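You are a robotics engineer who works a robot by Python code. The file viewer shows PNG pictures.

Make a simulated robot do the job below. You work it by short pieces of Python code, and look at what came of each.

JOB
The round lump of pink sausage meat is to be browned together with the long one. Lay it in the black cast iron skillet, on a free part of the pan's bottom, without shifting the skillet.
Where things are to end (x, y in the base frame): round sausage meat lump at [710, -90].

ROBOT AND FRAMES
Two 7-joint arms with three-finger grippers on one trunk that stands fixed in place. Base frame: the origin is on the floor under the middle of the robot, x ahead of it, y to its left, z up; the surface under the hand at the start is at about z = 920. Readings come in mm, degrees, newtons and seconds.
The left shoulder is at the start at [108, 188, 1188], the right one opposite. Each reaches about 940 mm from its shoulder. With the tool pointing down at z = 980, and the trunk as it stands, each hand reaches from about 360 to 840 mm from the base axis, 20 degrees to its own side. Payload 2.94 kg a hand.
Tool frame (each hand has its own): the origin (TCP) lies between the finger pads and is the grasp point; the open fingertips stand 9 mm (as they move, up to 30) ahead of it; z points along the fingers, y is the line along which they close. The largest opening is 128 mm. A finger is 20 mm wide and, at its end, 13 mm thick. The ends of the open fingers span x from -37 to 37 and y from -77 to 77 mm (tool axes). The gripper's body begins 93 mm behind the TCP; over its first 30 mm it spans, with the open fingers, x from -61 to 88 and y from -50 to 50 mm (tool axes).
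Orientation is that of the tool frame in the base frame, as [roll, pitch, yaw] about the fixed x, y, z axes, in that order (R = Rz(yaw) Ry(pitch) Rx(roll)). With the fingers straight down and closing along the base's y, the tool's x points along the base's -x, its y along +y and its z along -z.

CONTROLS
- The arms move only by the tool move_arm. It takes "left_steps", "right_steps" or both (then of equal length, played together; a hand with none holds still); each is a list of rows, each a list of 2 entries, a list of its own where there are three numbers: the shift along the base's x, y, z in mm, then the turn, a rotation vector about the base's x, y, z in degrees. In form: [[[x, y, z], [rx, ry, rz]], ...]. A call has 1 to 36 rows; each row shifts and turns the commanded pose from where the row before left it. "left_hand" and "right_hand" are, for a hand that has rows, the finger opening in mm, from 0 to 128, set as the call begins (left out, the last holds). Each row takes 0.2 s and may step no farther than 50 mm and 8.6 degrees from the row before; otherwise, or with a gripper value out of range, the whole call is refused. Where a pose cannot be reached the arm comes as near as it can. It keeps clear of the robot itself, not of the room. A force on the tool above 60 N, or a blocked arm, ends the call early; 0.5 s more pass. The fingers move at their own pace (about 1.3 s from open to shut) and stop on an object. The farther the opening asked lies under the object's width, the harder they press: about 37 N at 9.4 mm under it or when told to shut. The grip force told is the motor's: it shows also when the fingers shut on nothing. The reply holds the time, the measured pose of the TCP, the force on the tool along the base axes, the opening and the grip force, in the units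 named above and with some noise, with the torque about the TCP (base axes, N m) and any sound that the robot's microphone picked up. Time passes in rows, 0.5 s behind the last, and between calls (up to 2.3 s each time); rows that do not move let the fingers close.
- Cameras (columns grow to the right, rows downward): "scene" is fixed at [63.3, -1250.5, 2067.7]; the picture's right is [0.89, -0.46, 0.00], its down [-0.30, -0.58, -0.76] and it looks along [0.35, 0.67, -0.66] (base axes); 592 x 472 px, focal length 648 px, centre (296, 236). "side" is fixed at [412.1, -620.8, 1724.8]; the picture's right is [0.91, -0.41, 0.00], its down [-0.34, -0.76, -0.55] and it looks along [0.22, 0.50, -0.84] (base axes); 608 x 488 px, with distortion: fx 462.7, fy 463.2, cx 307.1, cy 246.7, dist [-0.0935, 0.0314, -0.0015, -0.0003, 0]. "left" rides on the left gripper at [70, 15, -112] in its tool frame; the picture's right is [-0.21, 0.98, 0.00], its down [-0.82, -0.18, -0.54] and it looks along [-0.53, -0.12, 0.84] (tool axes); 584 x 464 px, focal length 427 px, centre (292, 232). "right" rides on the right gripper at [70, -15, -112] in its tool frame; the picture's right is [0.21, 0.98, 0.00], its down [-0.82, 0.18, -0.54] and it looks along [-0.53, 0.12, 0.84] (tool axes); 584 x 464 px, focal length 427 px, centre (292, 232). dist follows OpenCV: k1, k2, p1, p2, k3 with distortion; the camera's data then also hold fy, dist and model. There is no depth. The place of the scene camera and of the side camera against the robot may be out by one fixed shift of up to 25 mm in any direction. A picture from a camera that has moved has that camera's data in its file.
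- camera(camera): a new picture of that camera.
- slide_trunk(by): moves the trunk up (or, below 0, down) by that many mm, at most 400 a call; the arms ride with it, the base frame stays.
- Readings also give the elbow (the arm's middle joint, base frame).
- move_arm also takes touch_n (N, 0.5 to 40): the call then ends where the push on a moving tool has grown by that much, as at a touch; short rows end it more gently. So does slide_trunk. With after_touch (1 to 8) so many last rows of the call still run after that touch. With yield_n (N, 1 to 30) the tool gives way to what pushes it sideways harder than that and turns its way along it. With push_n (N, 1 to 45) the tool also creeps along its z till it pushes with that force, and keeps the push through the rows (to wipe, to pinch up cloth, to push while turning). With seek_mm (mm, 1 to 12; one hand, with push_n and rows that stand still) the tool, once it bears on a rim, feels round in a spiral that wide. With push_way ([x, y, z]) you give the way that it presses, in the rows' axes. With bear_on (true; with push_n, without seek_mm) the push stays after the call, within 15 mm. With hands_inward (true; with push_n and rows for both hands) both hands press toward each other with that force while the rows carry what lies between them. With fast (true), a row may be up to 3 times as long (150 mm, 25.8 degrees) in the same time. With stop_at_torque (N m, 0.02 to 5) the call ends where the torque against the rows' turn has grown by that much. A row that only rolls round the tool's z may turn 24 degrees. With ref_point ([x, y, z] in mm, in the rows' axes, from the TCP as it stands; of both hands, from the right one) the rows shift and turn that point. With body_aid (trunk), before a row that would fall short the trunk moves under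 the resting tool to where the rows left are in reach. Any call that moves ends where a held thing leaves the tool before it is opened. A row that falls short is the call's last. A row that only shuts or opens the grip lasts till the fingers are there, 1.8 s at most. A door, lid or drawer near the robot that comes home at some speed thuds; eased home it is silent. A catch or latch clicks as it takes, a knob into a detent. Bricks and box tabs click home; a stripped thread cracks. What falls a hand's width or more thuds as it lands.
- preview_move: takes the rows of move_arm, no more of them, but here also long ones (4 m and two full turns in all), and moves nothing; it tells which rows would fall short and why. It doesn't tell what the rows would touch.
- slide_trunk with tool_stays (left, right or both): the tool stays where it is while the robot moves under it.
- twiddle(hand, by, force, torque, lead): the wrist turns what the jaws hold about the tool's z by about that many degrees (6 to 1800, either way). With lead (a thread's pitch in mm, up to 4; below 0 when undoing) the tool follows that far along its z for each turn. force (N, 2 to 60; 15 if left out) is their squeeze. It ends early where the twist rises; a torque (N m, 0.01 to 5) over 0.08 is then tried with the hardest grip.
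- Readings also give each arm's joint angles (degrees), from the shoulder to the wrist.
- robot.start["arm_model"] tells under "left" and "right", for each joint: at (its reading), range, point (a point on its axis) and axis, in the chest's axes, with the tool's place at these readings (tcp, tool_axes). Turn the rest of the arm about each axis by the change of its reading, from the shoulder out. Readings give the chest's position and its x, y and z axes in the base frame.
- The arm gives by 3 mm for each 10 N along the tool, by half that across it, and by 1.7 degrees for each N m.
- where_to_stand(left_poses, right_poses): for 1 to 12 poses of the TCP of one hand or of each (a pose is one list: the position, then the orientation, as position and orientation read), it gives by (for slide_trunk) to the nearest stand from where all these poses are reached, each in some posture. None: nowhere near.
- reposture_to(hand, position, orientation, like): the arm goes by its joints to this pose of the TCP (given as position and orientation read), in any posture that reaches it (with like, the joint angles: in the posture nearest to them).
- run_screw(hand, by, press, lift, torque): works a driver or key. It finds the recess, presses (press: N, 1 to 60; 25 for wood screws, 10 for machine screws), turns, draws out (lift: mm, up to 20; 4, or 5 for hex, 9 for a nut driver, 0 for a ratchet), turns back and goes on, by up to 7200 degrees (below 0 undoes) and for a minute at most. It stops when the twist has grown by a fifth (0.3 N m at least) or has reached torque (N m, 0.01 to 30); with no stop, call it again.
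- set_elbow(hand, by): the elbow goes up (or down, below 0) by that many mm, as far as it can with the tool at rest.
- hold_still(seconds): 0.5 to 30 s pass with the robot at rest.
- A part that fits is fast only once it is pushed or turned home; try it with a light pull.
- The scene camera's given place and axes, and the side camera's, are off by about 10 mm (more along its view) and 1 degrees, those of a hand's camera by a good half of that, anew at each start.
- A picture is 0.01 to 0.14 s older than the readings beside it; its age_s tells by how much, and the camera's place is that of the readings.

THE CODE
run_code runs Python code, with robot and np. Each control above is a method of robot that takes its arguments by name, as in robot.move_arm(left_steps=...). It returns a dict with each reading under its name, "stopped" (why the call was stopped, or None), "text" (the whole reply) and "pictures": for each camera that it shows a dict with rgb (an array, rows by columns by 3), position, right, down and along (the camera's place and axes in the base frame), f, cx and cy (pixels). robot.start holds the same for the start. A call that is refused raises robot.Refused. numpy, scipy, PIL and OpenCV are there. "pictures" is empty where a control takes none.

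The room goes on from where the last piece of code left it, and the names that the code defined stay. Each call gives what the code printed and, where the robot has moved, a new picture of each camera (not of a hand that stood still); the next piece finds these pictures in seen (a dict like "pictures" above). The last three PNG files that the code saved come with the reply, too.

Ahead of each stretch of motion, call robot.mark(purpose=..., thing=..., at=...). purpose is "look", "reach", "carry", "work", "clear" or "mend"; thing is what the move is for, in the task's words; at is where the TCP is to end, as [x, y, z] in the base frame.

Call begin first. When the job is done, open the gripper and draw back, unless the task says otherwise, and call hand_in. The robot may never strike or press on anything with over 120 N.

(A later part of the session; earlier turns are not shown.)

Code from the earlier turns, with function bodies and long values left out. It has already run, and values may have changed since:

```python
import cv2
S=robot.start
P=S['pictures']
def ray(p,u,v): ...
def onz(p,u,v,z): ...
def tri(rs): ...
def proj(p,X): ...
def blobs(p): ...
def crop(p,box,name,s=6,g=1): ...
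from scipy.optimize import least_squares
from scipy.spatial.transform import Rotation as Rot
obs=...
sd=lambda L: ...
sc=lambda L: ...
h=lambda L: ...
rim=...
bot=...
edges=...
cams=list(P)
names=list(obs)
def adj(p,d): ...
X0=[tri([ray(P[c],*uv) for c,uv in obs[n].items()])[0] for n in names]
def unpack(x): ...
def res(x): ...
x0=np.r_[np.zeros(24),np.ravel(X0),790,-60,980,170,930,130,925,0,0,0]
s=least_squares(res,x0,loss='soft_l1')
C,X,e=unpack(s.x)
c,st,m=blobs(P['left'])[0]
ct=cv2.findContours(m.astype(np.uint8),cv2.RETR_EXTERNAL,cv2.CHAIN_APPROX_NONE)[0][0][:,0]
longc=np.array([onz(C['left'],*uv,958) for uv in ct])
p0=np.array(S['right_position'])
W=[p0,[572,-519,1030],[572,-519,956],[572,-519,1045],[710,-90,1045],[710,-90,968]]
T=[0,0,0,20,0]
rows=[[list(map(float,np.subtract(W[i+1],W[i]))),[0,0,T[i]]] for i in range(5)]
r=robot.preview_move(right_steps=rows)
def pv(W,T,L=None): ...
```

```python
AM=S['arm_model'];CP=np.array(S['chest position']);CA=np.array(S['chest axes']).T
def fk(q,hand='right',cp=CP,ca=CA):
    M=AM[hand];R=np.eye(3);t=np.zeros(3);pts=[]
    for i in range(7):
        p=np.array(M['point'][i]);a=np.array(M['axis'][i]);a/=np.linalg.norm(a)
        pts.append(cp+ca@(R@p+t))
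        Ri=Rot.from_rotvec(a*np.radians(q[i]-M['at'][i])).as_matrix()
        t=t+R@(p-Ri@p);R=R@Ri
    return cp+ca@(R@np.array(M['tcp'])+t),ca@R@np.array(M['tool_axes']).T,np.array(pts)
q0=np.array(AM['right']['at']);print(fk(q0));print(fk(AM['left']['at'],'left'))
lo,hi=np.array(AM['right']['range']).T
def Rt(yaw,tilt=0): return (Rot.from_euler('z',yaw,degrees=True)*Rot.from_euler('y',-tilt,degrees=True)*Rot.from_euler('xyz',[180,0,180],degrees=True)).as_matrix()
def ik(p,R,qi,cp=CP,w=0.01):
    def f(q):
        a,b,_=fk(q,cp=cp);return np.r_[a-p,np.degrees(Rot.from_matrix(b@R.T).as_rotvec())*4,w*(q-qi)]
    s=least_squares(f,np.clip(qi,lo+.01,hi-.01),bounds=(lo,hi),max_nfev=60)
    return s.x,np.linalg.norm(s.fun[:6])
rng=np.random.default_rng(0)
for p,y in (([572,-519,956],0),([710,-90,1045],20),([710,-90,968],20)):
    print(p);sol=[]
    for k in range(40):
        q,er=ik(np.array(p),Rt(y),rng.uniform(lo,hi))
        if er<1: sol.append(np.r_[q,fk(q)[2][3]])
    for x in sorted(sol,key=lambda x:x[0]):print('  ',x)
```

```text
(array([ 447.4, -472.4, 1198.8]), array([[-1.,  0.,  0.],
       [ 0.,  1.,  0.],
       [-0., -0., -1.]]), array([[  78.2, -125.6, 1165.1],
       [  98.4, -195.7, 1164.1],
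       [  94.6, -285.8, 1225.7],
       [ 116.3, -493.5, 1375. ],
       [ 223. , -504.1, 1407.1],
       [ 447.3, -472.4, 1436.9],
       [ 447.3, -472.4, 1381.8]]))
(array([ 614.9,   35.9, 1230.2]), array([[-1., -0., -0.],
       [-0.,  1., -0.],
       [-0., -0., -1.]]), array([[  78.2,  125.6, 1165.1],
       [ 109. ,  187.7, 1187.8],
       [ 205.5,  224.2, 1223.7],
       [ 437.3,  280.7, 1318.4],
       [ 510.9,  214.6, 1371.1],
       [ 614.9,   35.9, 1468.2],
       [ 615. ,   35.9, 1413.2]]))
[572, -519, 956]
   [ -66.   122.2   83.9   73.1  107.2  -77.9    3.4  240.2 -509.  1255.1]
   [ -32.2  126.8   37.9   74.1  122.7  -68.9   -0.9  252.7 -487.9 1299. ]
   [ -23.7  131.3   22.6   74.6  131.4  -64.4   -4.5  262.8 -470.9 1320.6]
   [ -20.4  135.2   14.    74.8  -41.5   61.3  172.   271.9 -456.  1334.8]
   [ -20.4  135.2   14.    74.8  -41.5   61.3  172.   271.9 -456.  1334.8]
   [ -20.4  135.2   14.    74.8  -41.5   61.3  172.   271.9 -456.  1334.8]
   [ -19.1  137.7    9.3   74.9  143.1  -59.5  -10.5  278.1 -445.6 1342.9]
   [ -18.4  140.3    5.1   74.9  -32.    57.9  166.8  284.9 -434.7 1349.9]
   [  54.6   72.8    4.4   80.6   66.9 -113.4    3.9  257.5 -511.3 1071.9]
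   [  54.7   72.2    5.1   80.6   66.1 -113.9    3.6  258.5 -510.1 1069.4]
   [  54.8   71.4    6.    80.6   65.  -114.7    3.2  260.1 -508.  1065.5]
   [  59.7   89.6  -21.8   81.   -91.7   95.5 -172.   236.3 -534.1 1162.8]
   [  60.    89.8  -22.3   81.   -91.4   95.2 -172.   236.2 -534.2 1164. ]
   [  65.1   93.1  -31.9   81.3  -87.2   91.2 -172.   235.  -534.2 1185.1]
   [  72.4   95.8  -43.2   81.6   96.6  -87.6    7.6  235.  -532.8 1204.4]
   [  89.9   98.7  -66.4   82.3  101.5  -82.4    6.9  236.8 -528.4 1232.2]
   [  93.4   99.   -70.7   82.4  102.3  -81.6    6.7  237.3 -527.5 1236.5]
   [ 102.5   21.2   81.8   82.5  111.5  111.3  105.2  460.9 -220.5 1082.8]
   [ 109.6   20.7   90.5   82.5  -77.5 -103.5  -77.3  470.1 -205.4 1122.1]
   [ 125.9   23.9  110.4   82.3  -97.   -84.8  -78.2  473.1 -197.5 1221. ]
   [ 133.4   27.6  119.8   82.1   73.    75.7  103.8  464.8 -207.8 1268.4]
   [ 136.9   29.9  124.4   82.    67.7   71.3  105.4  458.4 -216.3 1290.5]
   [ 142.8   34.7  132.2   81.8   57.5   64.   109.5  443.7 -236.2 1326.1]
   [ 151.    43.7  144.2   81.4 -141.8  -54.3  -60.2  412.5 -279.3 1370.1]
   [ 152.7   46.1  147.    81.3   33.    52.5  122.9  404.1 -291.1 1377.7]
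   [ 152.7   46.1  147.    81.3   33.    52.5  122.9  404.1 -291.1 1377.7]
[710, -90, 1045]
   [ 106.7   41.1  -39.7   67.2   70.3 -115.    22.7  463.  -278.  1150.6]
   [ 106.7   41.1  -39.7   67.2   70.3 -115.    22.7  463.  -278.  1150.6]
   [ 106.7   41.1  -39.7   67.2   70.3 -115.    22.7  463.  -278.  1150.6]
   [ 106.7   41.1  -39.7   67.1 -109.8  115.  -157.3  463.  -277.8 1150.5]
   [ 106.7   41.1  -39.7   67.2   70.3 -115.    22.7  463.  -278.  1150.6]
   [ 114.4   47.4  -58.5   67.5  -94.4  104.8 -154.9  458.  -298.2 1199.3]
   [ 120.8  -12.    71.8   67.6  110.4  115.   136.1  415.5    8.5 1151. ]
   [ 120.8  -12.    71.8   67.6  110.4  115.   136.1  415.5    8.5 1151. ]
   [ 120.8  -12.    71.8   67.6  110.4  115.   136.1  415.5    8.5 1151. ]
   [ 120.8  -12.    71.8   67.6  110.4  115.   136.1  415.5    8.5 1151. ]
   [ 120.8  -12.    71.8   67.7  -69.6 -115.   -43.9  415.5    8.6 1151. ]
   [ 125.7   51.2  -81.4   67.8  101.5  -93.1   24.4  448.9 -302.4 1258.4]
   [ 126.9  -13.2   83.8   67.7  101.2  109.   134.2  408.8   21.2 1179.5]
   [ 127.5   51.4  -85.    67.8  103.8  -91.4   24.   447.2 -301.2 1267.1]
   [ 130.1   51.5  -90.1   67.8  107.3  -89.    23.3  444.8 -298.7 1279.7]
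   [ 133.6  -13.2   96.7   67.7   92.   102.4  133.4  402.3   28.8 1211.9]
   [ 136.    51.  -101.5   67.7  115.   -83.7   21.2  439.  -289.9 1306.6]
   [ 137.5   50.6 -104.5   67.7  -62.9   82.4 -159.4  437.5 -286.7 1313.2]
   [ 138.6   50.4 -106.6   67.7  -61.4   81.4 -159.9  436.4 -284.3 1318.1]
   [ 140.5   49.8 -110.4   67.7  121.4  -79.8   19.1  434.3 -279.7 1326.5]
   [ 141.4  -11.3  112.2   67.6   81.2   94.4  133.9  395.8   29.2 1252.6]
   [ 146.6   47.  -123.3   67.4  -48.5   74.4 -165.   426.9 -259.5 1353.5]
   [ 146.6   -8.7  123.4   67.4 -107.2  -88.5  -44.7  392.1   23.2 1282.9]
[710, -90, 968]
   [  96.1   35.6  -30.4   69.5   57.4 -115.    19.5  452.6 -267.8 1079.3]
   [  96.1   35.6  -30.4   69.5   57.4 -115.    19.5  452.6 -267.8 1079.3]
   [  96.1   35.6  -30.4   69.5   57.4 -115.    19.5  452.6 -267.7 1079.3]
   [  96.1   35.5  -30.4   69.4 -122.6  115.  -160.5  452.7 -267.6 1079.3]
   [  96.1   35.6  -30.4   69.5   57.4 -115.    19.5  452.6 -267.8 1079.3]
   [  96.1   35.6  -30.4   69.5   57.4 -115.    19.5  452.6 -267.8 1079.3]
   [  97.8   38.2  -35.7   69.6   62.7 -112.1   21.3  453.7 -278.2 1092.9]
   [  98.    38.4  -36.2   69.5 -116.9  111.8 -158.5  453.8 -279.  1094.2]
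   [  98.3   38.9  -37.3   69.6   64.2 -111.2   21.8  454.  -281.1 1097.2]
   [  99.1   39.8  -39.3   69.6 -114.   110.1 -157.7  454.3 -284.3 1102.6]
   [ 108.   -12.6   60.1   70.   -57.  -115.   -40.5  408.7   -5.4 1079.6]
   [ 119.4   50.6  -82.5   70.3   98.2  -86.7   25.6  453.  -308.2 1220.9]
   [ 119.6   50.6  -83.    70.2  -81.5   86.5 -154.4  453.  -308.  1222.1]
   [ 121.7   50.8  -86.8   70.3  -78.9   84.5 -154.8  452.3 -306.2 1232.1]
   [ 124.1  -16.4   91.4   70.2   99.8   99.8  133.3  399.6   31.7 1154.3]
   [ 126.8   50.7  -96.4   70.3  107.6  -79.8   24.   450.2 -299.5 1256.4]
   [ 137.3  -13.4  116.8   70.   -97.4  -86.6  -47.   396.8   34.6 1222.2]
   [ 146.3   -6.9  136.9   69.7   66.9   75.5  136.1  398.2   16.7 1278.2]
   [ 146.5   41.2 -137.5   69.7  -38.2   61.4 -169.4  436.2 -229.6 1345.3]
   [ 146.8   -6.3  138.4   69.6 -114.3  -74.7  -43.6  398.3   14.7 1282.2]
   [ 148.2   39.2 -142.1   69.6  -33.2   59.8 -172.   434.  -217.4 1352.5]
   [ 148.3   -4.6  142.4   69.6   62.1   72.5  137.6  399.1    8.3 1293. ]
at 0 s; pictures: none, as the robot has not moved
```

```python
pre=np.array([568,-519,1040.])
for qi in ([72,95,-43,82,97,-88,8],[85,95,-60,82,97,-88,8],[100,97,-75,82,104,-88,8]):
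    q,er=ik(pre,Rt(0),np.array(qi,float));print(q,er,fk(q)[2][3])
    for t in np.linspace(0,1,6):
        a,b,pts=fk(q0+(q-q0)*t);print('   ',a,np.degrees(Rot.from_matrix(b@Rt(0).T).as_rotvec()),pts[3],pts[5])
    qq=q
    for p,y in [([572,-519,956],0),([572,-519,1030],0)]+[(np.array([572,-519,1045])+t*np.array([138,429,0]),20*t) for t in(.25,.5,.75,1)]+[([710,-90,968],20)]:
        qq,er=ik(np.array(p),Rt(y),qq);print('  >',qq,round(er,2))
```

```text
[ 79.7  97.5 -39.9  80.1  97.  -98.4   7.3] 0.000633961698837543 [ 234.9 -530.2 1225.3]
    [ 447.4 -472.4 1198.8] [-0. -0. -0.] [ 116.3 -493.5 1375. ] [ 447.3 -472.4 1436.9]
    [ 465.6 -498.8 1170.8] [ 1.1 -1.1 -1.3] [ 130.5 -513.3 1342. ] [ 461.1 -503.4 1408.7]
    [ 486.9 -516.9 1138.7] [ 1.8 -1.4 -2. ] [ 150.1 -527.2 1309.4] [ 480.8 -524.2 1376.6]
    [ 511.3 -526.3 1104.8] [ 1.9 -1.3 -2. ] [ 174.6 -534.7 1278.4] [ 505.8 -533.9 1342.7]
    [ 538.5 -526.8 1071.2] [ 1.3 -0.7 -1.3] [ 203.2 -535.7 1250. ] [ 535.3 -532.2 1309.2]
    [ 568. -519. 1040.] [-0. -0. -0.] [ 234.9 -530.2 1225.3] [ 568.  -519.  1278.1]
  > [ 72.1  95.7 -42.7  81.6  96.4 -87.8   7.7] 0.0
  > [ 79.2  96.7 -40.3  79.7  96.5 -97.4   7.2] 0.0
  > [  88.9   86.9  -41.3   85.5   92.5 -103.9   17.1] 0.0
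  > [  96.9   74.5  -44.5   85.9   88.7 -107.3   24.1] 0.0
  > [ 104.5   60.7  -48.5   80.2   85.  -108.7   26.9] 0.0
  > [ 111.9   45.8  -52.8   67.4   81.3 -107.8   24.7] 0.0
  > [ 105.3   45.5  -54.4   69.9   78.6 -101.6   25.2] 0.0
[ 91.2  99.7 -55.3  80.6 100.4 -94.9   6.8] 0.00030428407572740974 [ 232.4 -527.9 1243.6]
    [ 447.4 -472.4 1198.8] [-0. -0. -0.] [ 116.3 -493.5 1375. ] [ 447.3 -472.4 1436.9]
    [ 462.9 -502.  1168.5] [ 1.8 -1.2 -2.1] [ 126.4 -513.6 1342.2] [ 457.6 -509.4 1406.4]
    [ 483.  -520.9 1134.1] [ 2.9 -1.6 -3.1] [ 144.2 -527.4 1311. ] [ 476.  -532.8 1371.7]
    [ 507.7 -529.3 1099. ] [ 3.1 -1.3 -3.1] [ 168.7 -534.5 1283.1] [ 501.8 -542.  1336.6]
    [ 536.3 -528.1 1066.6] [ 2.2 -0.7 -2. ] [ 198.7 -534.6 1260.2] [ 533.2 -537.1 1304.5]
    [ 568. -519. 1040.] [-0. -0. -0.] [ 232.4 -527.9 1243.6] [ 568.  -519.  1278.1]
  > [ 84.   98.1 -58.8  82.1 100.2 -83.9   7.1] 0.0
  > [ 90.6  99.  -55.7  80.2 100.  -93.9   6.7] 0.0
  > [ 97.8  90.  -55.   85.9  97.  -99.   16.7] 0.0
  > [ 104.    77.8  -56.5   86.2   94.  -101.7   23.9] 0.0
  > [ 110.    63.8  -59.    80.4   91.1 -103.1   27.1] 0.0
  > [ 116.    48.3  -62.    67.6   88.2 -102.9   25.2] 0.0
  > [109.7  47.9 -63.7  70.1  85.4 -96.6  25.9] 0.0
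[104.6 100.9 -71.8  81.  102.8 -92.1   6.2] 0.00017957135897870227 [ 231.1 -525.2 1258.5]
    [ 447.4 -472.4 1198.8] [-0. -0. -0.] [ 116.3 -493.5 1375. ] [ 447.3 -472.4 1436.9]
    [ 460.4 -505.4 1165.8] [ 2.6 -1.4 -2.9] [ 122.5 -514.6 1341.2] [ 454.1 -516.  1403.5]
    [ 479.7 -524.7 1128.1] [ 4.2 -1.8 -4.2] [ 139.2 -528.6 1309.9] [ 471.8 -541.9 1365.4]
    [ 505.  -531.4 1091.4] [ 4.5 -1.3 -4. ] [ 164.6 -535.  1284.2] [ 498.8 -549.9 1328.6]
    [ 535.  -528.2 1060.6] [ 3.2 -0.6 -2.5] [ 196.2 -533.8 1266.4] [ 532.1 -541.3 1298.3]
    [ 568. -519. 1040.] [ 0. -0. -0.] [ 231.1 -525.2 1258.5] [ 568.  -519.  1278.1]
  > [ 97.4  99.2 -75.6  82.5 103.  -80.7   6.5] 0.0
  > [103.8 100.2 -72.1  80.6 102.7 -90.9   6.1] 0.0
  > [109.1  91.9 -70.6  86.2 100.9 -94.5  16.1] 0.0
  > [113.2  80.2 -70.8  86.5  99.3 -95.9  23.3] 0.0
  > [117.3  66.3 -71.8  80.6  97.7 -96.8  26.6] 0.0
  > [121.5  50.4 -73.2  67.7  96.  -97.2  25. ] 0.0
  > [115.4  49.9 -74.9  70.2  93.2 -90.6  26. ] 0.0
at 0 s; pictures: none, as the robot has not moved
```

```python
for z in (968,1045):
    print(z,'mirror left',robot.where_to_stand(left_poses=[[710,90,z,180,0,160]])['text'])
    for y in (-90,-110,-130,-160,-200):
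        print(z,y,robot.where_to_stand(right_poses=[[710,y,z,180,0,-160]])['text'])
    print(z,'both',robot.where_to_stand(left_poses=[[590,150,1230,180,0,180]],right_poses=[[710,-90,z,180,0,-160]])['text'])
```

```text
968 mirror left by: -100.0
968 -90 by: 100.0
968 -110 by: 100.0
968 -130 by: 100.0
968 -160 by: 100.0
968 -200 by: 0.0
968 both by: 100.0
1045 mirror left by: 0.0
1045 -90 by: 100.0
1045 -110 by: 100.0
1045 -130 by: 100.0
1045 -160 by: 100.0
1045 -200 by: 100.0
1045 both by: 100.0
at 0 s; pictures: scene, side
```

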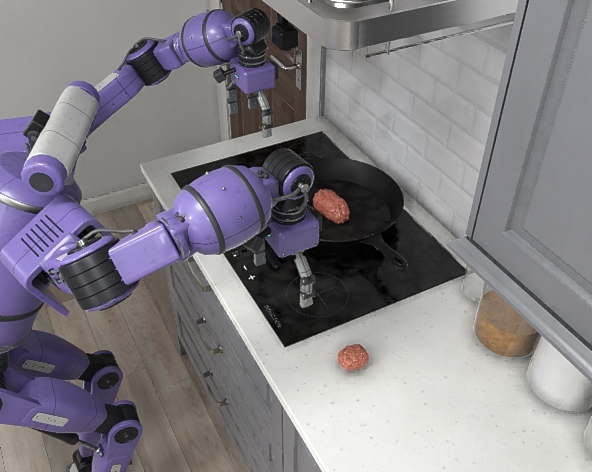

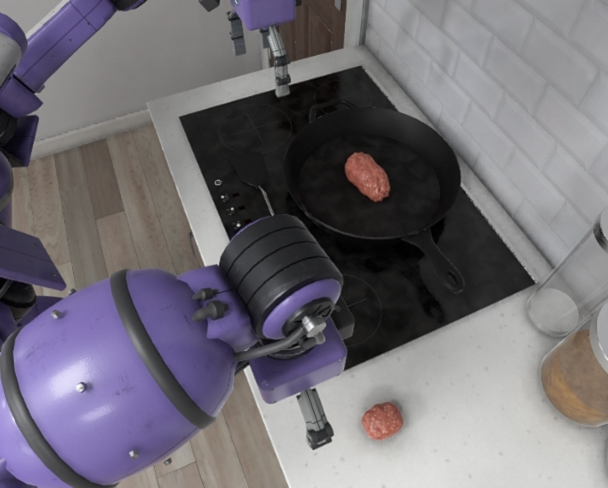

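```python
q,er=ik(pre,Rt(0),np.array([74,94,-33,80,95,-100,7.]));print(q,er)
robot.mark(purpose='reach',thing='round lump of sausage meat',at=[572,-519,956])
r=robot.reposture_to(hand='right',position=pre.tolist(),orientation=[180,0,180],like=q.tolist())
print(r['text'])
```

```text
[  74.7   95.8  -32.4   79.8   94.7 -100.6    7.5] 2.7633040520560073e-05
time_s: 1.9
left_position: [613.2, 36.1, 1231.5]
left_orientation: [180.0, 0.0, -179.9]
left_ft_force: [0.9, 0.2, -0.2]
left_moment: [-0.03, 0.01, 0.01]
left_grip_width: 128.2
left_finger_force: 0.0
left_joint angles: [134.8, 49.5, -62.7, 73.7, -76.0, 115.1, -120.2]
left_elbow: [438.6, 280.2, 1317.8]
right_position: [567.2, -518.3, 1039.8]
right_orientation: [-179.9, -0.1, -179.9]
right_ft_force: [0.5, 0.1, -1.1]
right_moment: [0.01, 0.02, -0.02]
right_grip_width: 128.0
right_finger_force: 0.1
right_joint angles: [73.8, 94.7, -30.3, 79.4, 93.5, -101.7, 7.4]
right_elbow: [237.2, -528.6, 1208.7]
trunk travel left (down, up): [-383.0, 164.0]
chest position: [60.7, 0.2, 1175.3]
chest axes: [[0.8657, 0.0, -0.5005], [-0.0001, 1.0, -0.0001], [0.5005, 0.0002, 0.8657]]
at 2 s; pictures: scene, right, side
```

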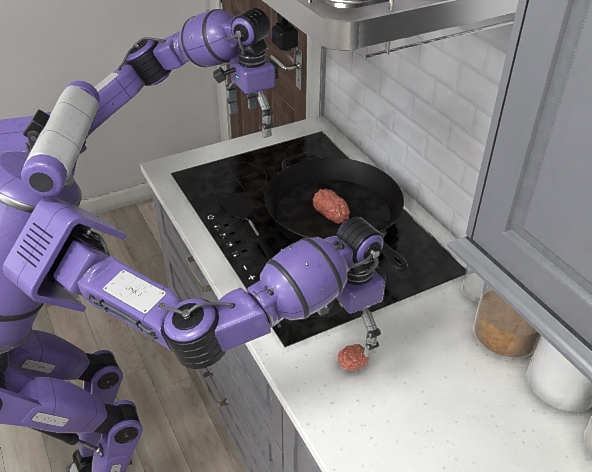

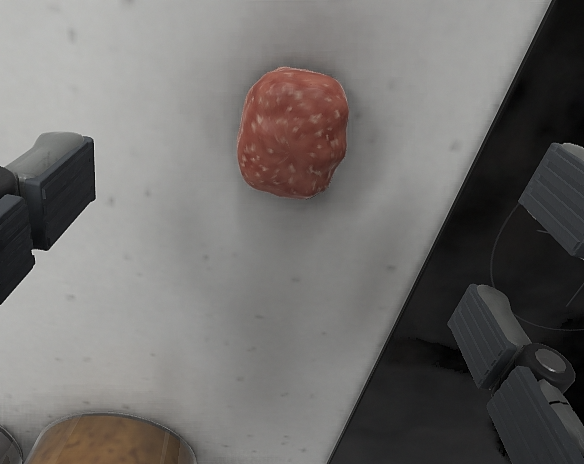

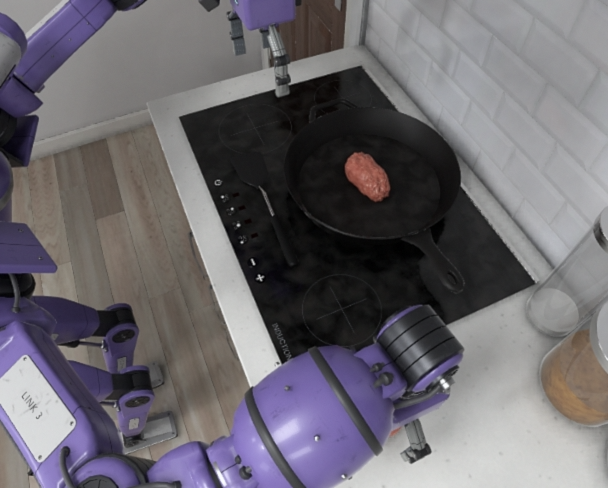

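```python
P1=dict(seen);dR=s.x[6:12]
for nm,cam in (('raw',P1['right']),('adj',adj(P1['right'],dR))):
    c,st,m=max(blobs(cam),key=lambda b:b[1][4])
    ct=cv2.findContours(m.astype(np.uint8),cv2.RETR_EXTERNAL,cv2.CHAIN_APPROX_NONE)[0][0][:,0]
    pts=np.array([onz(cam,*uv,943) for uv in ct])
    print(nm,c,pts.min(0),pts.max(0),cv2.minAreaRect(pts[:,:2].astype(np.float32)))
    c0=P['right'] if nm=='raw' else C['right']
    print(tri([ray(cam,*c),ray(c0,216.4,184.3)]))
    for z in (915,920,925,930):print(z,onz(cam,553,0,z),onz(cam,327,463,z),onz(c0,355.7,88.7,z),onz(c0,256.2,430.6,z))
W=[np.array(r['right_position']),[572,-519,956],[572,-519,1030],[640,-305,1055],[675,-197,1055],[710,-90,1045],[710,-90,968]]
T=[0,0,10,5,5,0]
print(pv(W,T));print(pv(W,T,[-20,120,0]))
crop(P1['right'],(0,0,584,464),'c1.png',2)
```

```text
raw [291.4 130.5] [ 540.4 -545.4  943. ] [ 607.6 -489.9  943. ] ((573.989013671875, -517.98486328125), (67.07117462158203, 55.49156951904297), 4.2582926750183105)
(array([ 572.7, -518.8,  937. ]), [0.0, 0.0])
915 [ 487.8 -405.7  915. ] [ 912.7 -406.9  915. ] [ 460.9 -408.8  915. ] [1000.6 -407.1  915. ]
920 [ 488.  -408.4  920. ] [ 904.  -409.6  920. ] [ 459.8 -409.7  920. ] [ 992.7 -408.1  920. ]
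925 [ 488.2 -411.1  925. ] [ 895.4 -412.2  925. ] [ 458.7 -410.7  925. ] [ 984.8 -409.1  925. ]
930 [ 488.5 -413.8  930. ] [ 886.7 -414.9  930. ] [ 457.7 -411.7  930. ] [ 976.9 -410.1  930. ]
adj [291.4 130.5] [ 542.4 -546.5  943. ] [ 609.1 -491.5  943. ] ((575.7338256835938, -519.3167114257812), (66.483642578125, 54.99555206298828), 4.094321250915527)
(array([ 574.5, -520.2,  936.6]), [0.3, 0.3])
915 [ 490.6 -407.8  915. ] [ 912.2 -410.1  915. ] [ 463.1 -410.6  915. ] [1000.5 -410.4  915. ]
920 [ 490.8 -410.5  920. ] [ 903.5 -412.7  920. ] [ 462.1 -411.5  920. ] [ 992.6 -411.4  920. ]
925 [ 491.1 -413.2  925. ] [ 894.8 -415.4  925. ] [ 461.  -412.5  925. ] [ 984.7 -412.3  925. ]
930 [ 491.3 -415.8  930. ] [ 886.2 -418.   930. ] [ 459.9 -413.5  930. ] [ 976.8 -413.3  930. ]
right hand would fall short: row 3, 4, 5, 6 (row 3: the arm would meet the robot's body; short by 11.0 mm and 0.0 degrees; the last pose is in reach with the trunk moved by 50.0 mm; with body_aid the robot looks for a place from which the rows are in reach)
right hand would fall short: row 3, 4, 5, 6 (row 3: the arm would meet the robot's body; short by 11.0 mm and 0.0 degrees; the last pose is in reach with the trunk moved by 50.0 mm; with body_aid the robot looks for a place from which the rows are in reach)
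at 2 s; pictures: scene, side, c1.png
```

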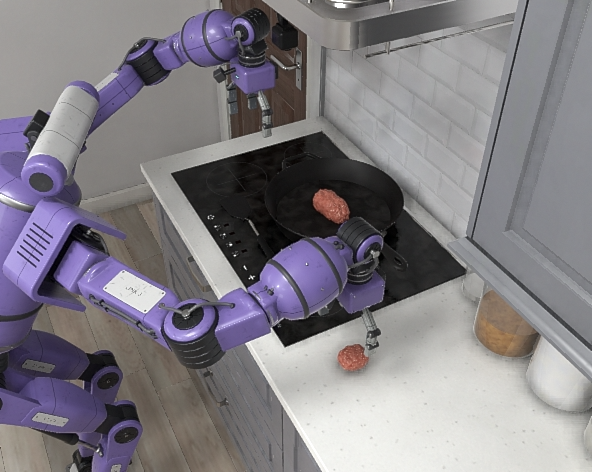

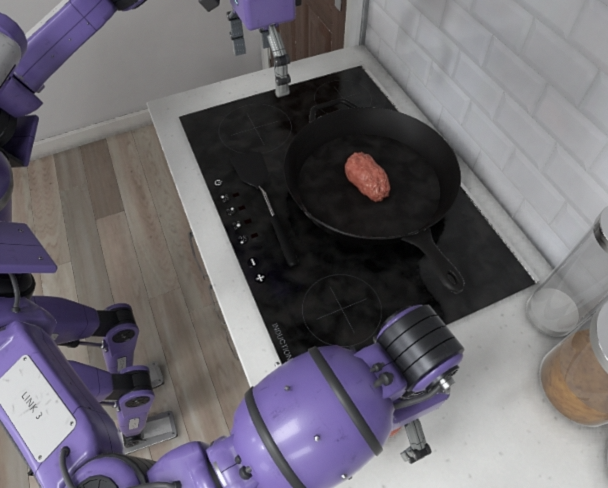

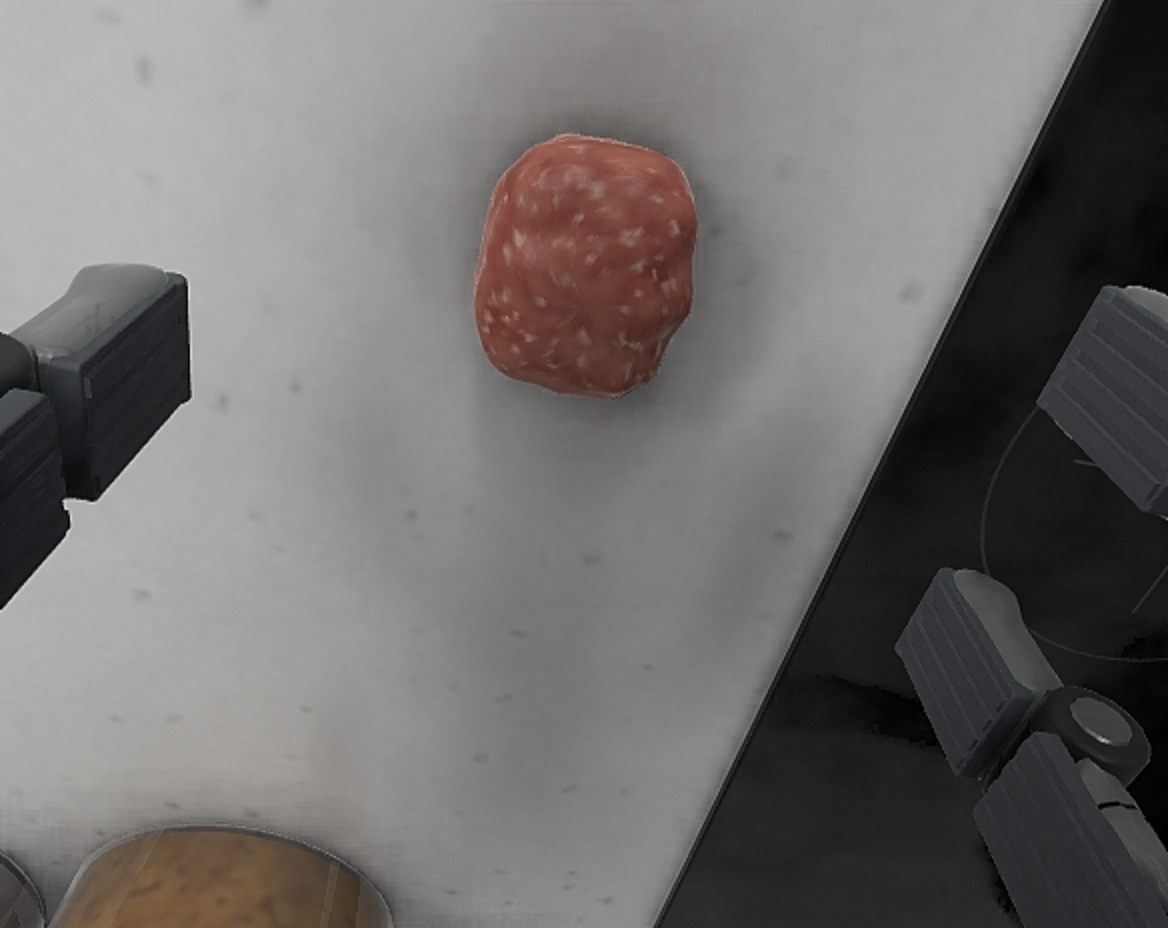

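```python
pr=np.array(r['right_position']);pl=np.array(r['left_position'])
def pvl(W,T):
    rows=[[list(map(float,np.subtract(W[i+1],W[i]))),[0,0,T[i]]] for i in range(len(W)-1)]
    return robot.preview_move(left_steps=rows)['text']
print('L',pvl([pl,[710,90,1045],[710,90,968]],[-20,0]))
print('L',pvl([pl,[710,90,1045],[640,305,1055],[572,519,1030]],[-20,10,10]))
for end in ([710,-90,1050],[710,-90,1100],[710,-90,1000],[780,-90,1050],[600,-90,1050],[500,-90,1050]):
    W=[pr+(np.array(end)-pr)*t for t in np.linspace(0,1,21)]
    print(end,pv(W,[1]*20))
```

```text
L every row is in reach
L every row is in reach
[710, -90, 1050] right hand would fall short: row 11, 12, 13, 14, 15, 16, 17, 18, 19, 20 (row 11: the arm would meet the robot's body; short by 9.0 mm and 0.0 degrees; the last pose is in reach with the trunk moved by 100.0 mm; with body_aid the robot looks for a place from which the rows are in reach)
[710, -90, 1100] right hand would fall short: row 10, 11, 12, 13, 14, 15, 16, 17, 18, 19, 20 (row 10: the arm would meet the robot's body; short by 22.0 mm and 1.0 degrees; the last pose is in reach with the trunk moved by 150.0 mm; with body_aid the robot looks for a place from which the rows are in reach)
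[710, -90, 1000] right hand would fall short: row 14, 15, 16, 17, 18, 19, 20 (row 14: the arm would meet the robot's body; short by 7.0 mm and 0.0 degrees; the last pose is in reach with the trunk moved by 100.0 mm; with body_aid the robot looks for a place from which the rows are in reach)
[780, -90, 1050] right hand would fall short: row 9, 10, 11, 12, 13, 14, 15, 16, 17, 18, 19, 20 (row 9: the arm would meet the robot's body; short by 10.0 mm and 0.0 degrees; no clear posture reaches the last pose from here; with body_aid the robot looks for a place from which the rows are in reach)
[600, -90, 1050] right hand would fall short: row 15, 16, 17, 18, 19, 20 (row 15: the arm would meet the robot's body; short by 16.0 mm and 1.0 degrees; the last pose is in reach with the trunk moved by 50.0 mm; with body_aid the robot looks for a place from which the rows are in reach)
[500, -90, 1050] right hand would fall short: row 17, 18, 19, 20 (row 17: the arm would meet the robot's body; short by 7.0 mm and 0.0 degrees; another posture of the arm reaches the last pose; with body_aid the robot looks for a place from which the rows are in reach)
at 2 s; pictures: scene, side
```

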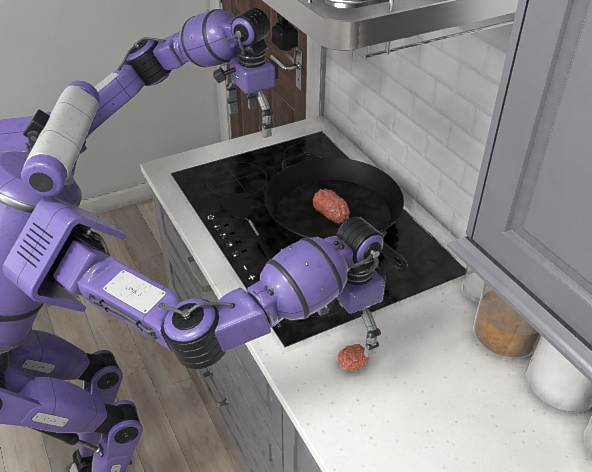

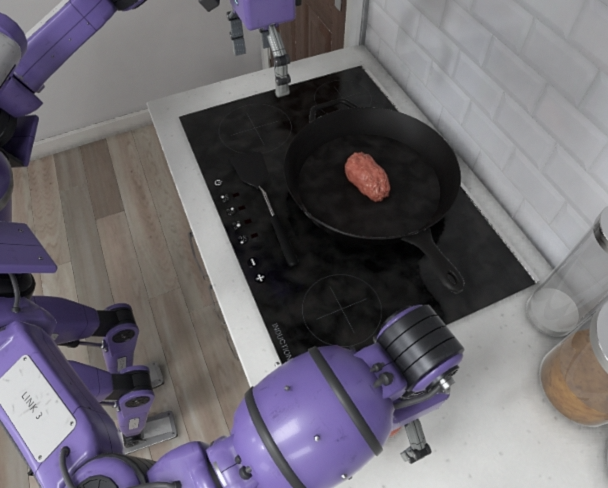

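```python
qn=np.array(r['right_joint angles'])
for end,row,sh in (([710,-90,1050],11,9),([710,-90,1100],10,22),([710,-90,1000],14,7),([780,-90,1050],9,10),([600,-90,1050],15,16),([500,-90,1050],17,7)):
    d=np.array(end)-pr;tt=row/20-sh/np.linalg.norm(d);qq=qn
    for t in np.linspace(0,tt,10): qq,er=ik(pr+d*t,Rt(20*t),qq)
    print(pr+d*tt,qq,fk(qq)[2][3])
```

```text
[ 642.9 -291.3 1045.2] [  93.9   70.4  -37.5   85.9   84.6 -111.5   24.7] [ 368.9 -447.1 1162.7]
[ 631.7 -324.8 1067. ] [  93.6   74.3  -35.7   85.6   86.4 -113.1   23.1] [ 352.5 -463.  1175.2]
[ 665.  -225.1 1012.6] [  96.    62.   -41.3   83.8   80.9 -109.4   26.5] [ 401.6 -407.1 1143.8]
[ 658.5 -334.5 1044.2] [  93.9   71.6  -37.6   79.3   82.8 -110.8   18.8] [ 364.  -452.1 1166.7]
[ 590.6 -213.  1047.1] [  93.9   68.5  -37.4  100.6   89.5 -112.5   38. ] [ 375.8 -439.5 1156.8]
[ 511.2 -161.2 1048.3] [  93.8   68.9  -37.   117.    96.5 -111.9   53. ] [ 374.  -441.5 1157.9]
at 2 s; pictures: none, as the robot has not moved
```

```python
import re
for z in (940,955,975,990,1030,1060,1075,1090,1110,1125,1140):
    t=pv([pr,[710,-90,z]],[20]);print(z,t[t.find('degrees;'):][:75] if 'degrees' in t else t)
for x in (730,750,770):
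    t=pv([pr,[x,-90,1050]],[20]);print('x',x,t[t.find('degrees;'):][:75] if 'degrees' in t else t)
print(pvl([pl,pl-[0,0,140]],[0]))
for by in (110,130,150):
    print(by,pv([pr,[573,-519,955],[642,-305,1060-by],[680,-190,1052-by],[708,-100,1025-by],[710,-90,965-by]],[0,10,5,5,0]))
```

```text
940 degrees; the last pose is in reach with the trunk moved by 50.0 mm; with bo
955 degrees; the last pose is in reach with the trunk moved by 50.0 mm; with bo
975 degrees; the last pose is in reach with the trunk moved by 50.0 mm; with bo
990 degrees; the last pose is in reach with the trunk moved by 50.0 mm; with bo
1030 degrees; the last pose is in reach with the trunk moved by 100.0 mm; with b
1060 degrees; the last pose is in reach with the trunk moved by 100.0 mm; with b
1075 degrees; the last pose is in reach with the trunk moved by 100.0 mm; with b
1090 degrees; the last pose is in reach with the trunk moved by 100.0 mm; with b
1110 degrees; the last pose is in reach with the trunk moved by 150.0 mm; with b
1125 degrees; the last pose is in reach with the trunk moved by 150.0 mm; with b
1140 degrees; the last pose is in reach with the trunk moved by 150.0 mm; with b
x 730 degrees; the last pose is in reach with the trunk moved by 100.0 mm; with b
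x 750 degrees; no clear posture reaches the last pose from here; it does with the
x 770 degrees; no clear posture reaches the last pose from here; with body_aid th
every row is in reach
110 right hand would fall short: row 4 (row 4: the arm would meet the robot's body; short by 23.0 mm and 1.0 degrees; another posture of the arm reaches the last pose; with body_aid the robot looks for a place from which the rows are in reach)
130 every row is in reach
150 every row is in reach
at 2 s; pictures: scene, side
```

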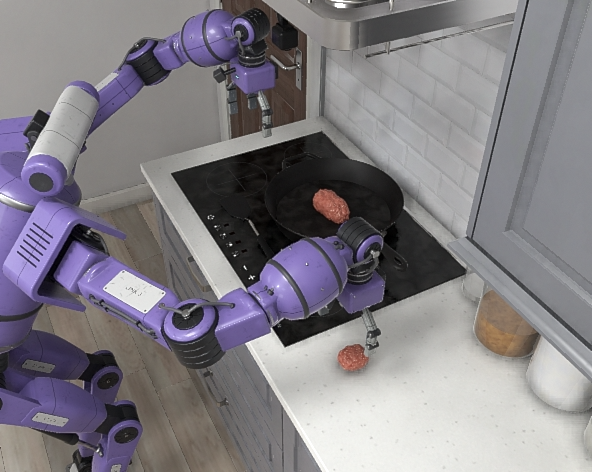

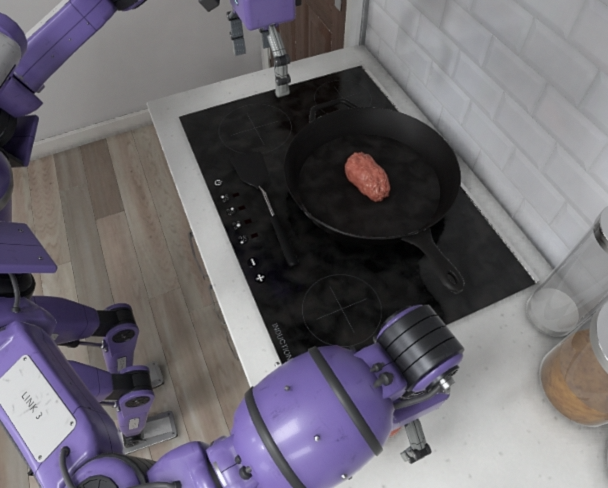

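```python
for x,z in ((720,1120),(735,1120),(750,1120),(740,1050),(750,1000),(770,1000),(750,965),(770,965),(790,965),(710,1170),(710,1200)):
    t=pv([pr,[x,-90,z]],[20]);print(x,z,t[t.find('degrees;'):][:130] if 'degrees' in t else t)
for z in (1050,1090,1120):
    print(z,robot.where_to_stand(right_poses=[[710,-90,z,180,0,-160],[712,-90,960,180,0,-160]])['text'])
for x in (720,730,740):
    print(x,robot.where_to_stand(right_poses=[[710,-90,1050,180,0,-160],[x,-90,960,180,0,-160]])['text'])
print(robot.where_to_stand(right_poses=[[710,-90,1050,180,0,-160],[573,-519,1060,180,0,180]])['text'])
```

```text
720 1120 degrees; the last pose is in reach with the trunk moved by 150.0 mm; with body_aid the robot looks for a place from which the rows
735 1120 degrees; no clear posture reaches the last pose from here; with body_aid the robot looks for a place from which the rows are in re
750 1120 degrees; no clear posture reaches the last pose from here; with body_aid the robot looks for a place from which the rows are in re
740 1050 degrees; the last pose is in reach with the trunk moved by 100.0 mm; with body_aid the robot looks for a place from which the rows
750 1000 degrees; the last pose is in reach with the trunk moved by 100.0 mm; with body_aid the robot looks for a place from which the rows
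770 1000 degrees; no clear posture reaches the last pose from here; it does with the tool turned by [27.0, -13.0, 0.0] degrees about the ba
750 965 degrees; the last pose is in reach with the trunk moved by 100.0 mm; with body_aid the robot looks for a place from which the rows
770 965 degrees; no clear posture reaches the last pose from here; it does with the tool turned by [27.0, -13.0, 0.0] degrees about the ba
790 965 degrees; no clear posture reaches the last pose from here; it does with the tool turned by [27.0, -13.0, 0.0] degrees about the ba
710 1170 degrees; the last pose is in reach with the trunk moved by 150.0 mm; with body_aid the robot looks for a place from which the rows
710 1200 degrees; no clear posture reaches the last pose from here; with body_aid the robot looks for a place from which the rows are in re
1050 by: 100.0
1090 by: 100.0
1120 by: None
720 by: 100.0
730 by: None
740 by: None
by: 100.0
at 2 s; pictures: scene, side
```

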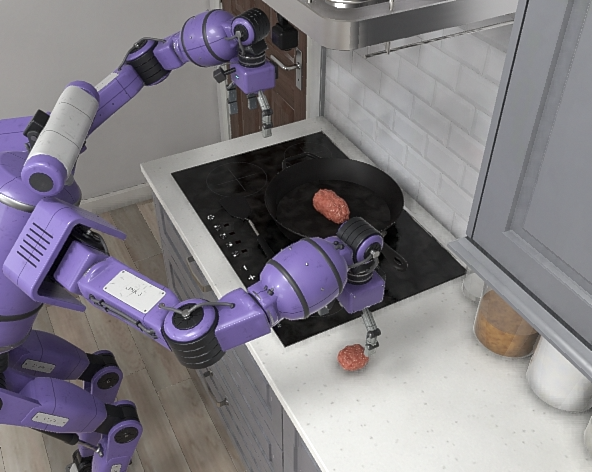

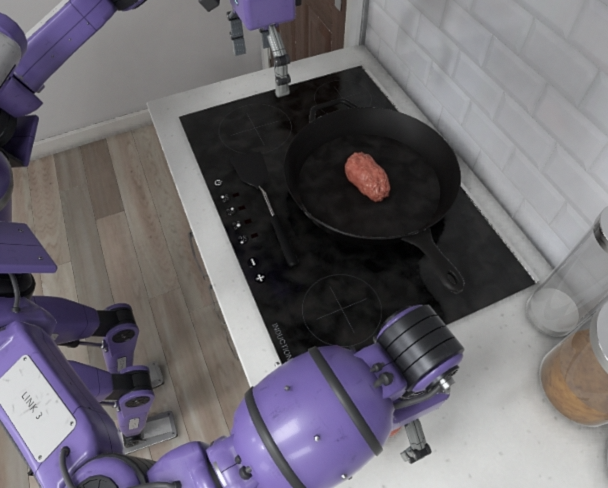

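```python
def ease(n):
    t=np.linspace(0,1,n+1);return t*t*(3-2*t)
def line(d,rot=(0,0,0),n=5):
    return [[(np.array(d,float)*k).tolist(),(np.array(rot,float)*k).tolist()] for k in np.diff(ease(n))]
def show(r):
    print(r['stopped'],{k:r[k] for k in ('time_s','right_position','right_orientation','right_ft_force','right_moment','right_grip_width','right_finger_force','right_joint angles')})
G=np.array([573,-519,953.])
robot.mark(purpose='reach',thing='round lump of sausage meat',at=G.tolist())
r=robot.move_arm(right_steps=line(G-pre,(0,0,3),6),right_hand=76)
print(r['text'])
```

```text
time_s: 3.5
left_position: [613.3, 35.9, 1231.3]
left_orientation: [180.0, 0.0, -179.9]
left_ft_force: [-0.3, -0.8, -0.4]
left_moment: [0.0, -0.02, -0.03]
left_grip_width: 128.2
left_finger_force: 0.1
left_joint angles: [134.8, 49.5, -62.7, 73.7, -76.0, 115.1, -120.2]
left_elbow: [435.6, 281.5, 1317.9]
right_position: [572.4, -518.2, 953.2]
right_orientation: [-180.0, -0.3, -177.2]
right_ft_force: [0.1, 0.2, -0.1]
right_moment: [0.01, -0.01, 0.0]
right_grip_width: 76.4
right_finger_force: 0.0
right_joint angles: [65.2, 92.2, -31.6, 80.7, 92.0, -91.7, 4.9]
right_elbow: [234.9, -530.2, 1181.6]
right joints allow a turn about the tool's z of: [160.0, -170.0]
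trunk travel left (down, up): [-383.0, 164.0]
chest position: [60.8, 0.0, 1175.3]
chest axes: [[0.8656, 0.0, -0.5007], [0.0, 1.0, 0.0], [0.5007, 0.0, 0.8656]]
at 4 s; pictures: scene, right, side
```

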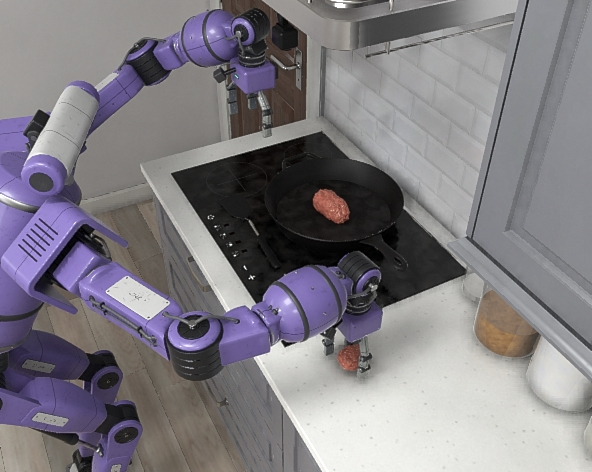

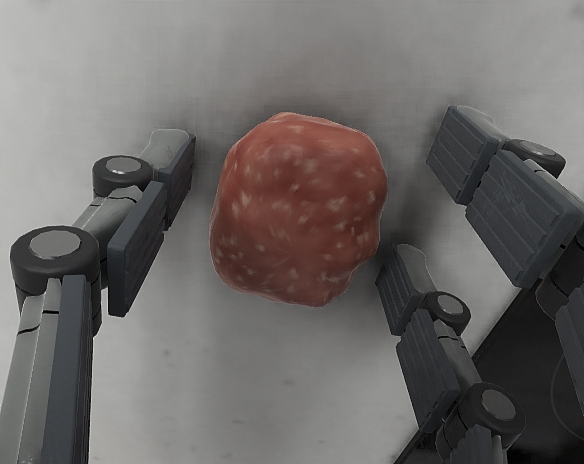

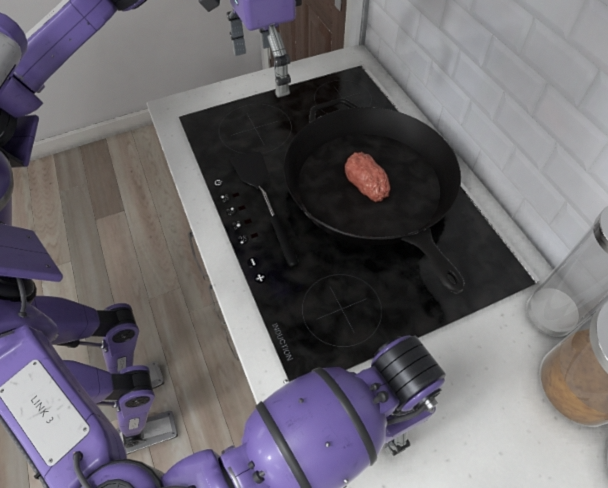

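```python
P2=dict(seen);cam=P2['right']
c,st,m=max(blobs(cam),key=lambda b:b[1][4])
print(c,tri([ray(cam,*c),ray(P1['right'],291.4,130.5),ray(P['right'],216.4,184.3)]))
Z=[[[0,0,0],[0,0,0]]]
r=robot.move_arm(right_steps=Z,right_hand=47);show(r)
```

```text
[298.4 200.1] (array([ 571.2, -518.2,  938.6]), [1.9, 1.2, 0.8])
None {'time_s': 4.5, 'right_position': [572.4, -518.2, 953.2], 'right_orientation': [-180.0, -0.2, -177.2], 'right_ft_force': [0.2, 0.5, 0.8], 'right_moment': [0.0, 0.0, 0.0], 'right_grip_width': 46.8, 'right_finger_force': 0.8, 'right_joint angles': [65.1, 92.2, -31.6, 80.7, 92.0, -91.7, 4.9]}
at 5 s; pictures: scene, right, side
```

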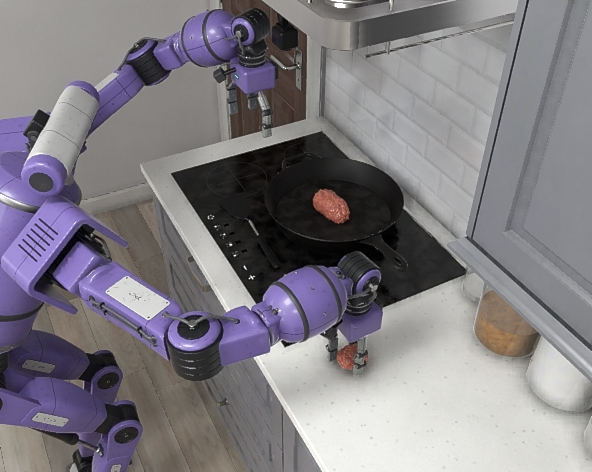

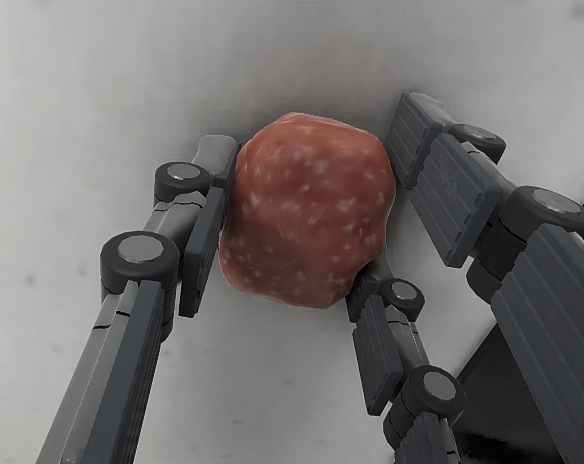

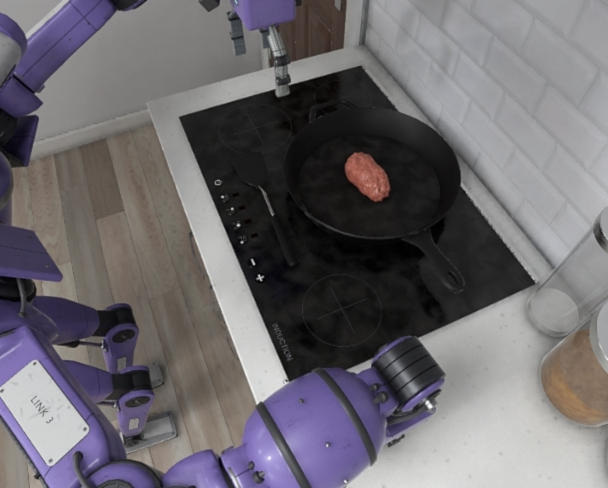

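```python
r=robot.move_arm(right_steps=Z,right_hand=41);show(r)
```

```text
None {'time_s': 5.3, 'right_position': [572.3, -518.2, 953.5], 'right_orientation': [-180.0, -0.2, -177.2], 'right_ft_force': [0.3, 0.0, 0.9], 'right_moment': [0.0, 0.01, -0.02], 'right_grip_width': 41.6, 'right_finger_force': 2.8, 'right_joint angles': [65.1, 92.2, -31.6, 80.7, 92.0, -91.7, 4.9]}
at 5 s; pictures: scene, right, side
```

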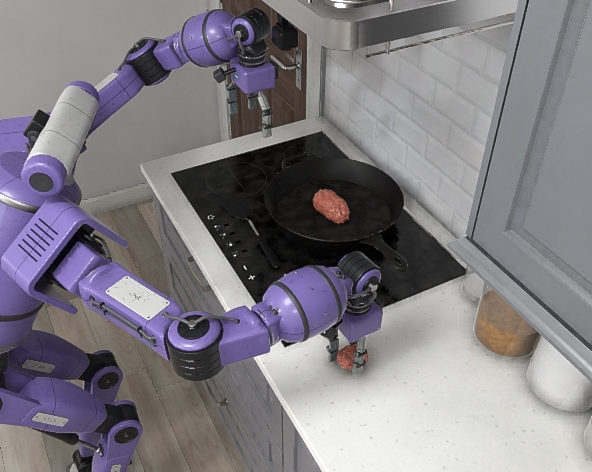

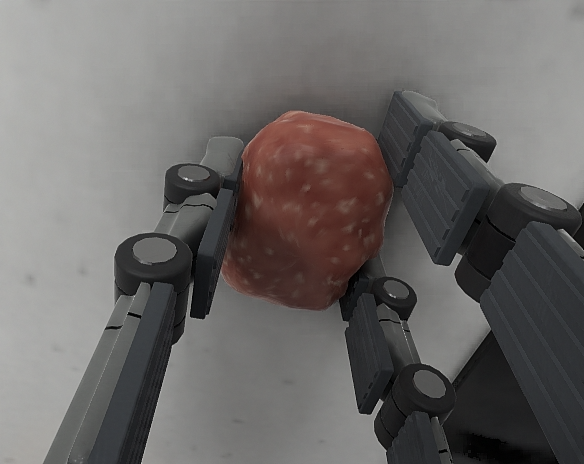

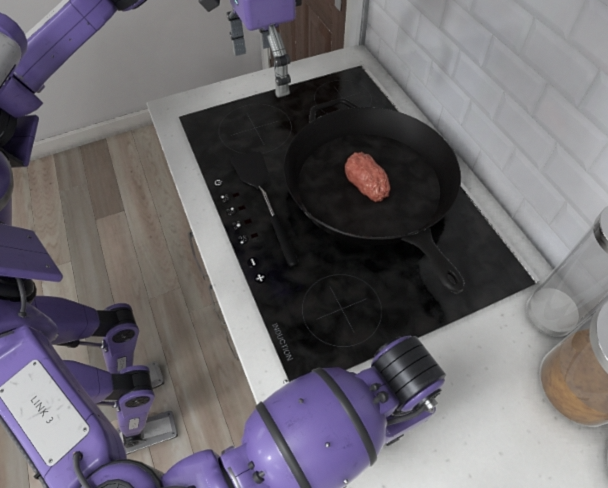

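```python
r=robot.move_arm(right_steps=Z,right_hand=38);show(r)
P3=r['pictures']
if r['right_finger_force']>2.5:
    robot.mark(purpose='carry',thing='round lump of sausage meat',at=[710,-90,965])
    r=robot.slide_trunk(by=105,tool_stays='left');print(r['text'])
```

```text
None {'time_s': 5.9, 'right_position': [572.4, -518.1, 953.6], 'right_orientation': [-180.0, -0.2, -177.2], 'right_ft_force': [0.3, 0.7, 0.3], 'right_moment': [0.0, -0.04, 0.02], 'right_grip_width': 39.3, 'right_finger_force': 2.8, 'right_joint angles': [65.1, 92.2, -31.5, 80.7, 92.0, -91.7, 5.0]}
time_s: 8.2
left_position: [612.9, 35.9, 1229.3]
left_orientation: [180.0, -0.1, -179.9]
left_ft_force: [0.3, -0.4, 0.4]
left_moment: [0.03, 0.03, 0.0]
left_grip_width: 128.2
left_finger_force: 0.1
left_joint angles: [115.4, 47.3, -67.8, 77.4, -79.5, 103.0, -122.4]
left_elbow: [410.5, 296.4, 1386.0]
right_position: [573.2, -519.9, 1057.0]
right_orientation: [180.0, 0.1, -177.1]
right_ft_force: [-0.2, -0.2, -1.2]
right_moment: [-0.01, -0.01, 0.03]
right_grip_width: 38.7
right_finger_force: 1.9
right_joint angles: [57.1, 76.3, -20.8, 72.6, 76.9, -101.6, 1.2]
right_elbow: [240.5, -509.1, 1236.3]
trunk travel left (down, up): [-488.0, 59.0]
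chest position: [27.8, 1.0, 1285.8]
chest axes: [[0.9454, 0.0, -0.326], [0.0, 1.0, 0.0001], [0.326, -0.0001, 0.9454]]
at 8 s; pictures: scene, right, side
```

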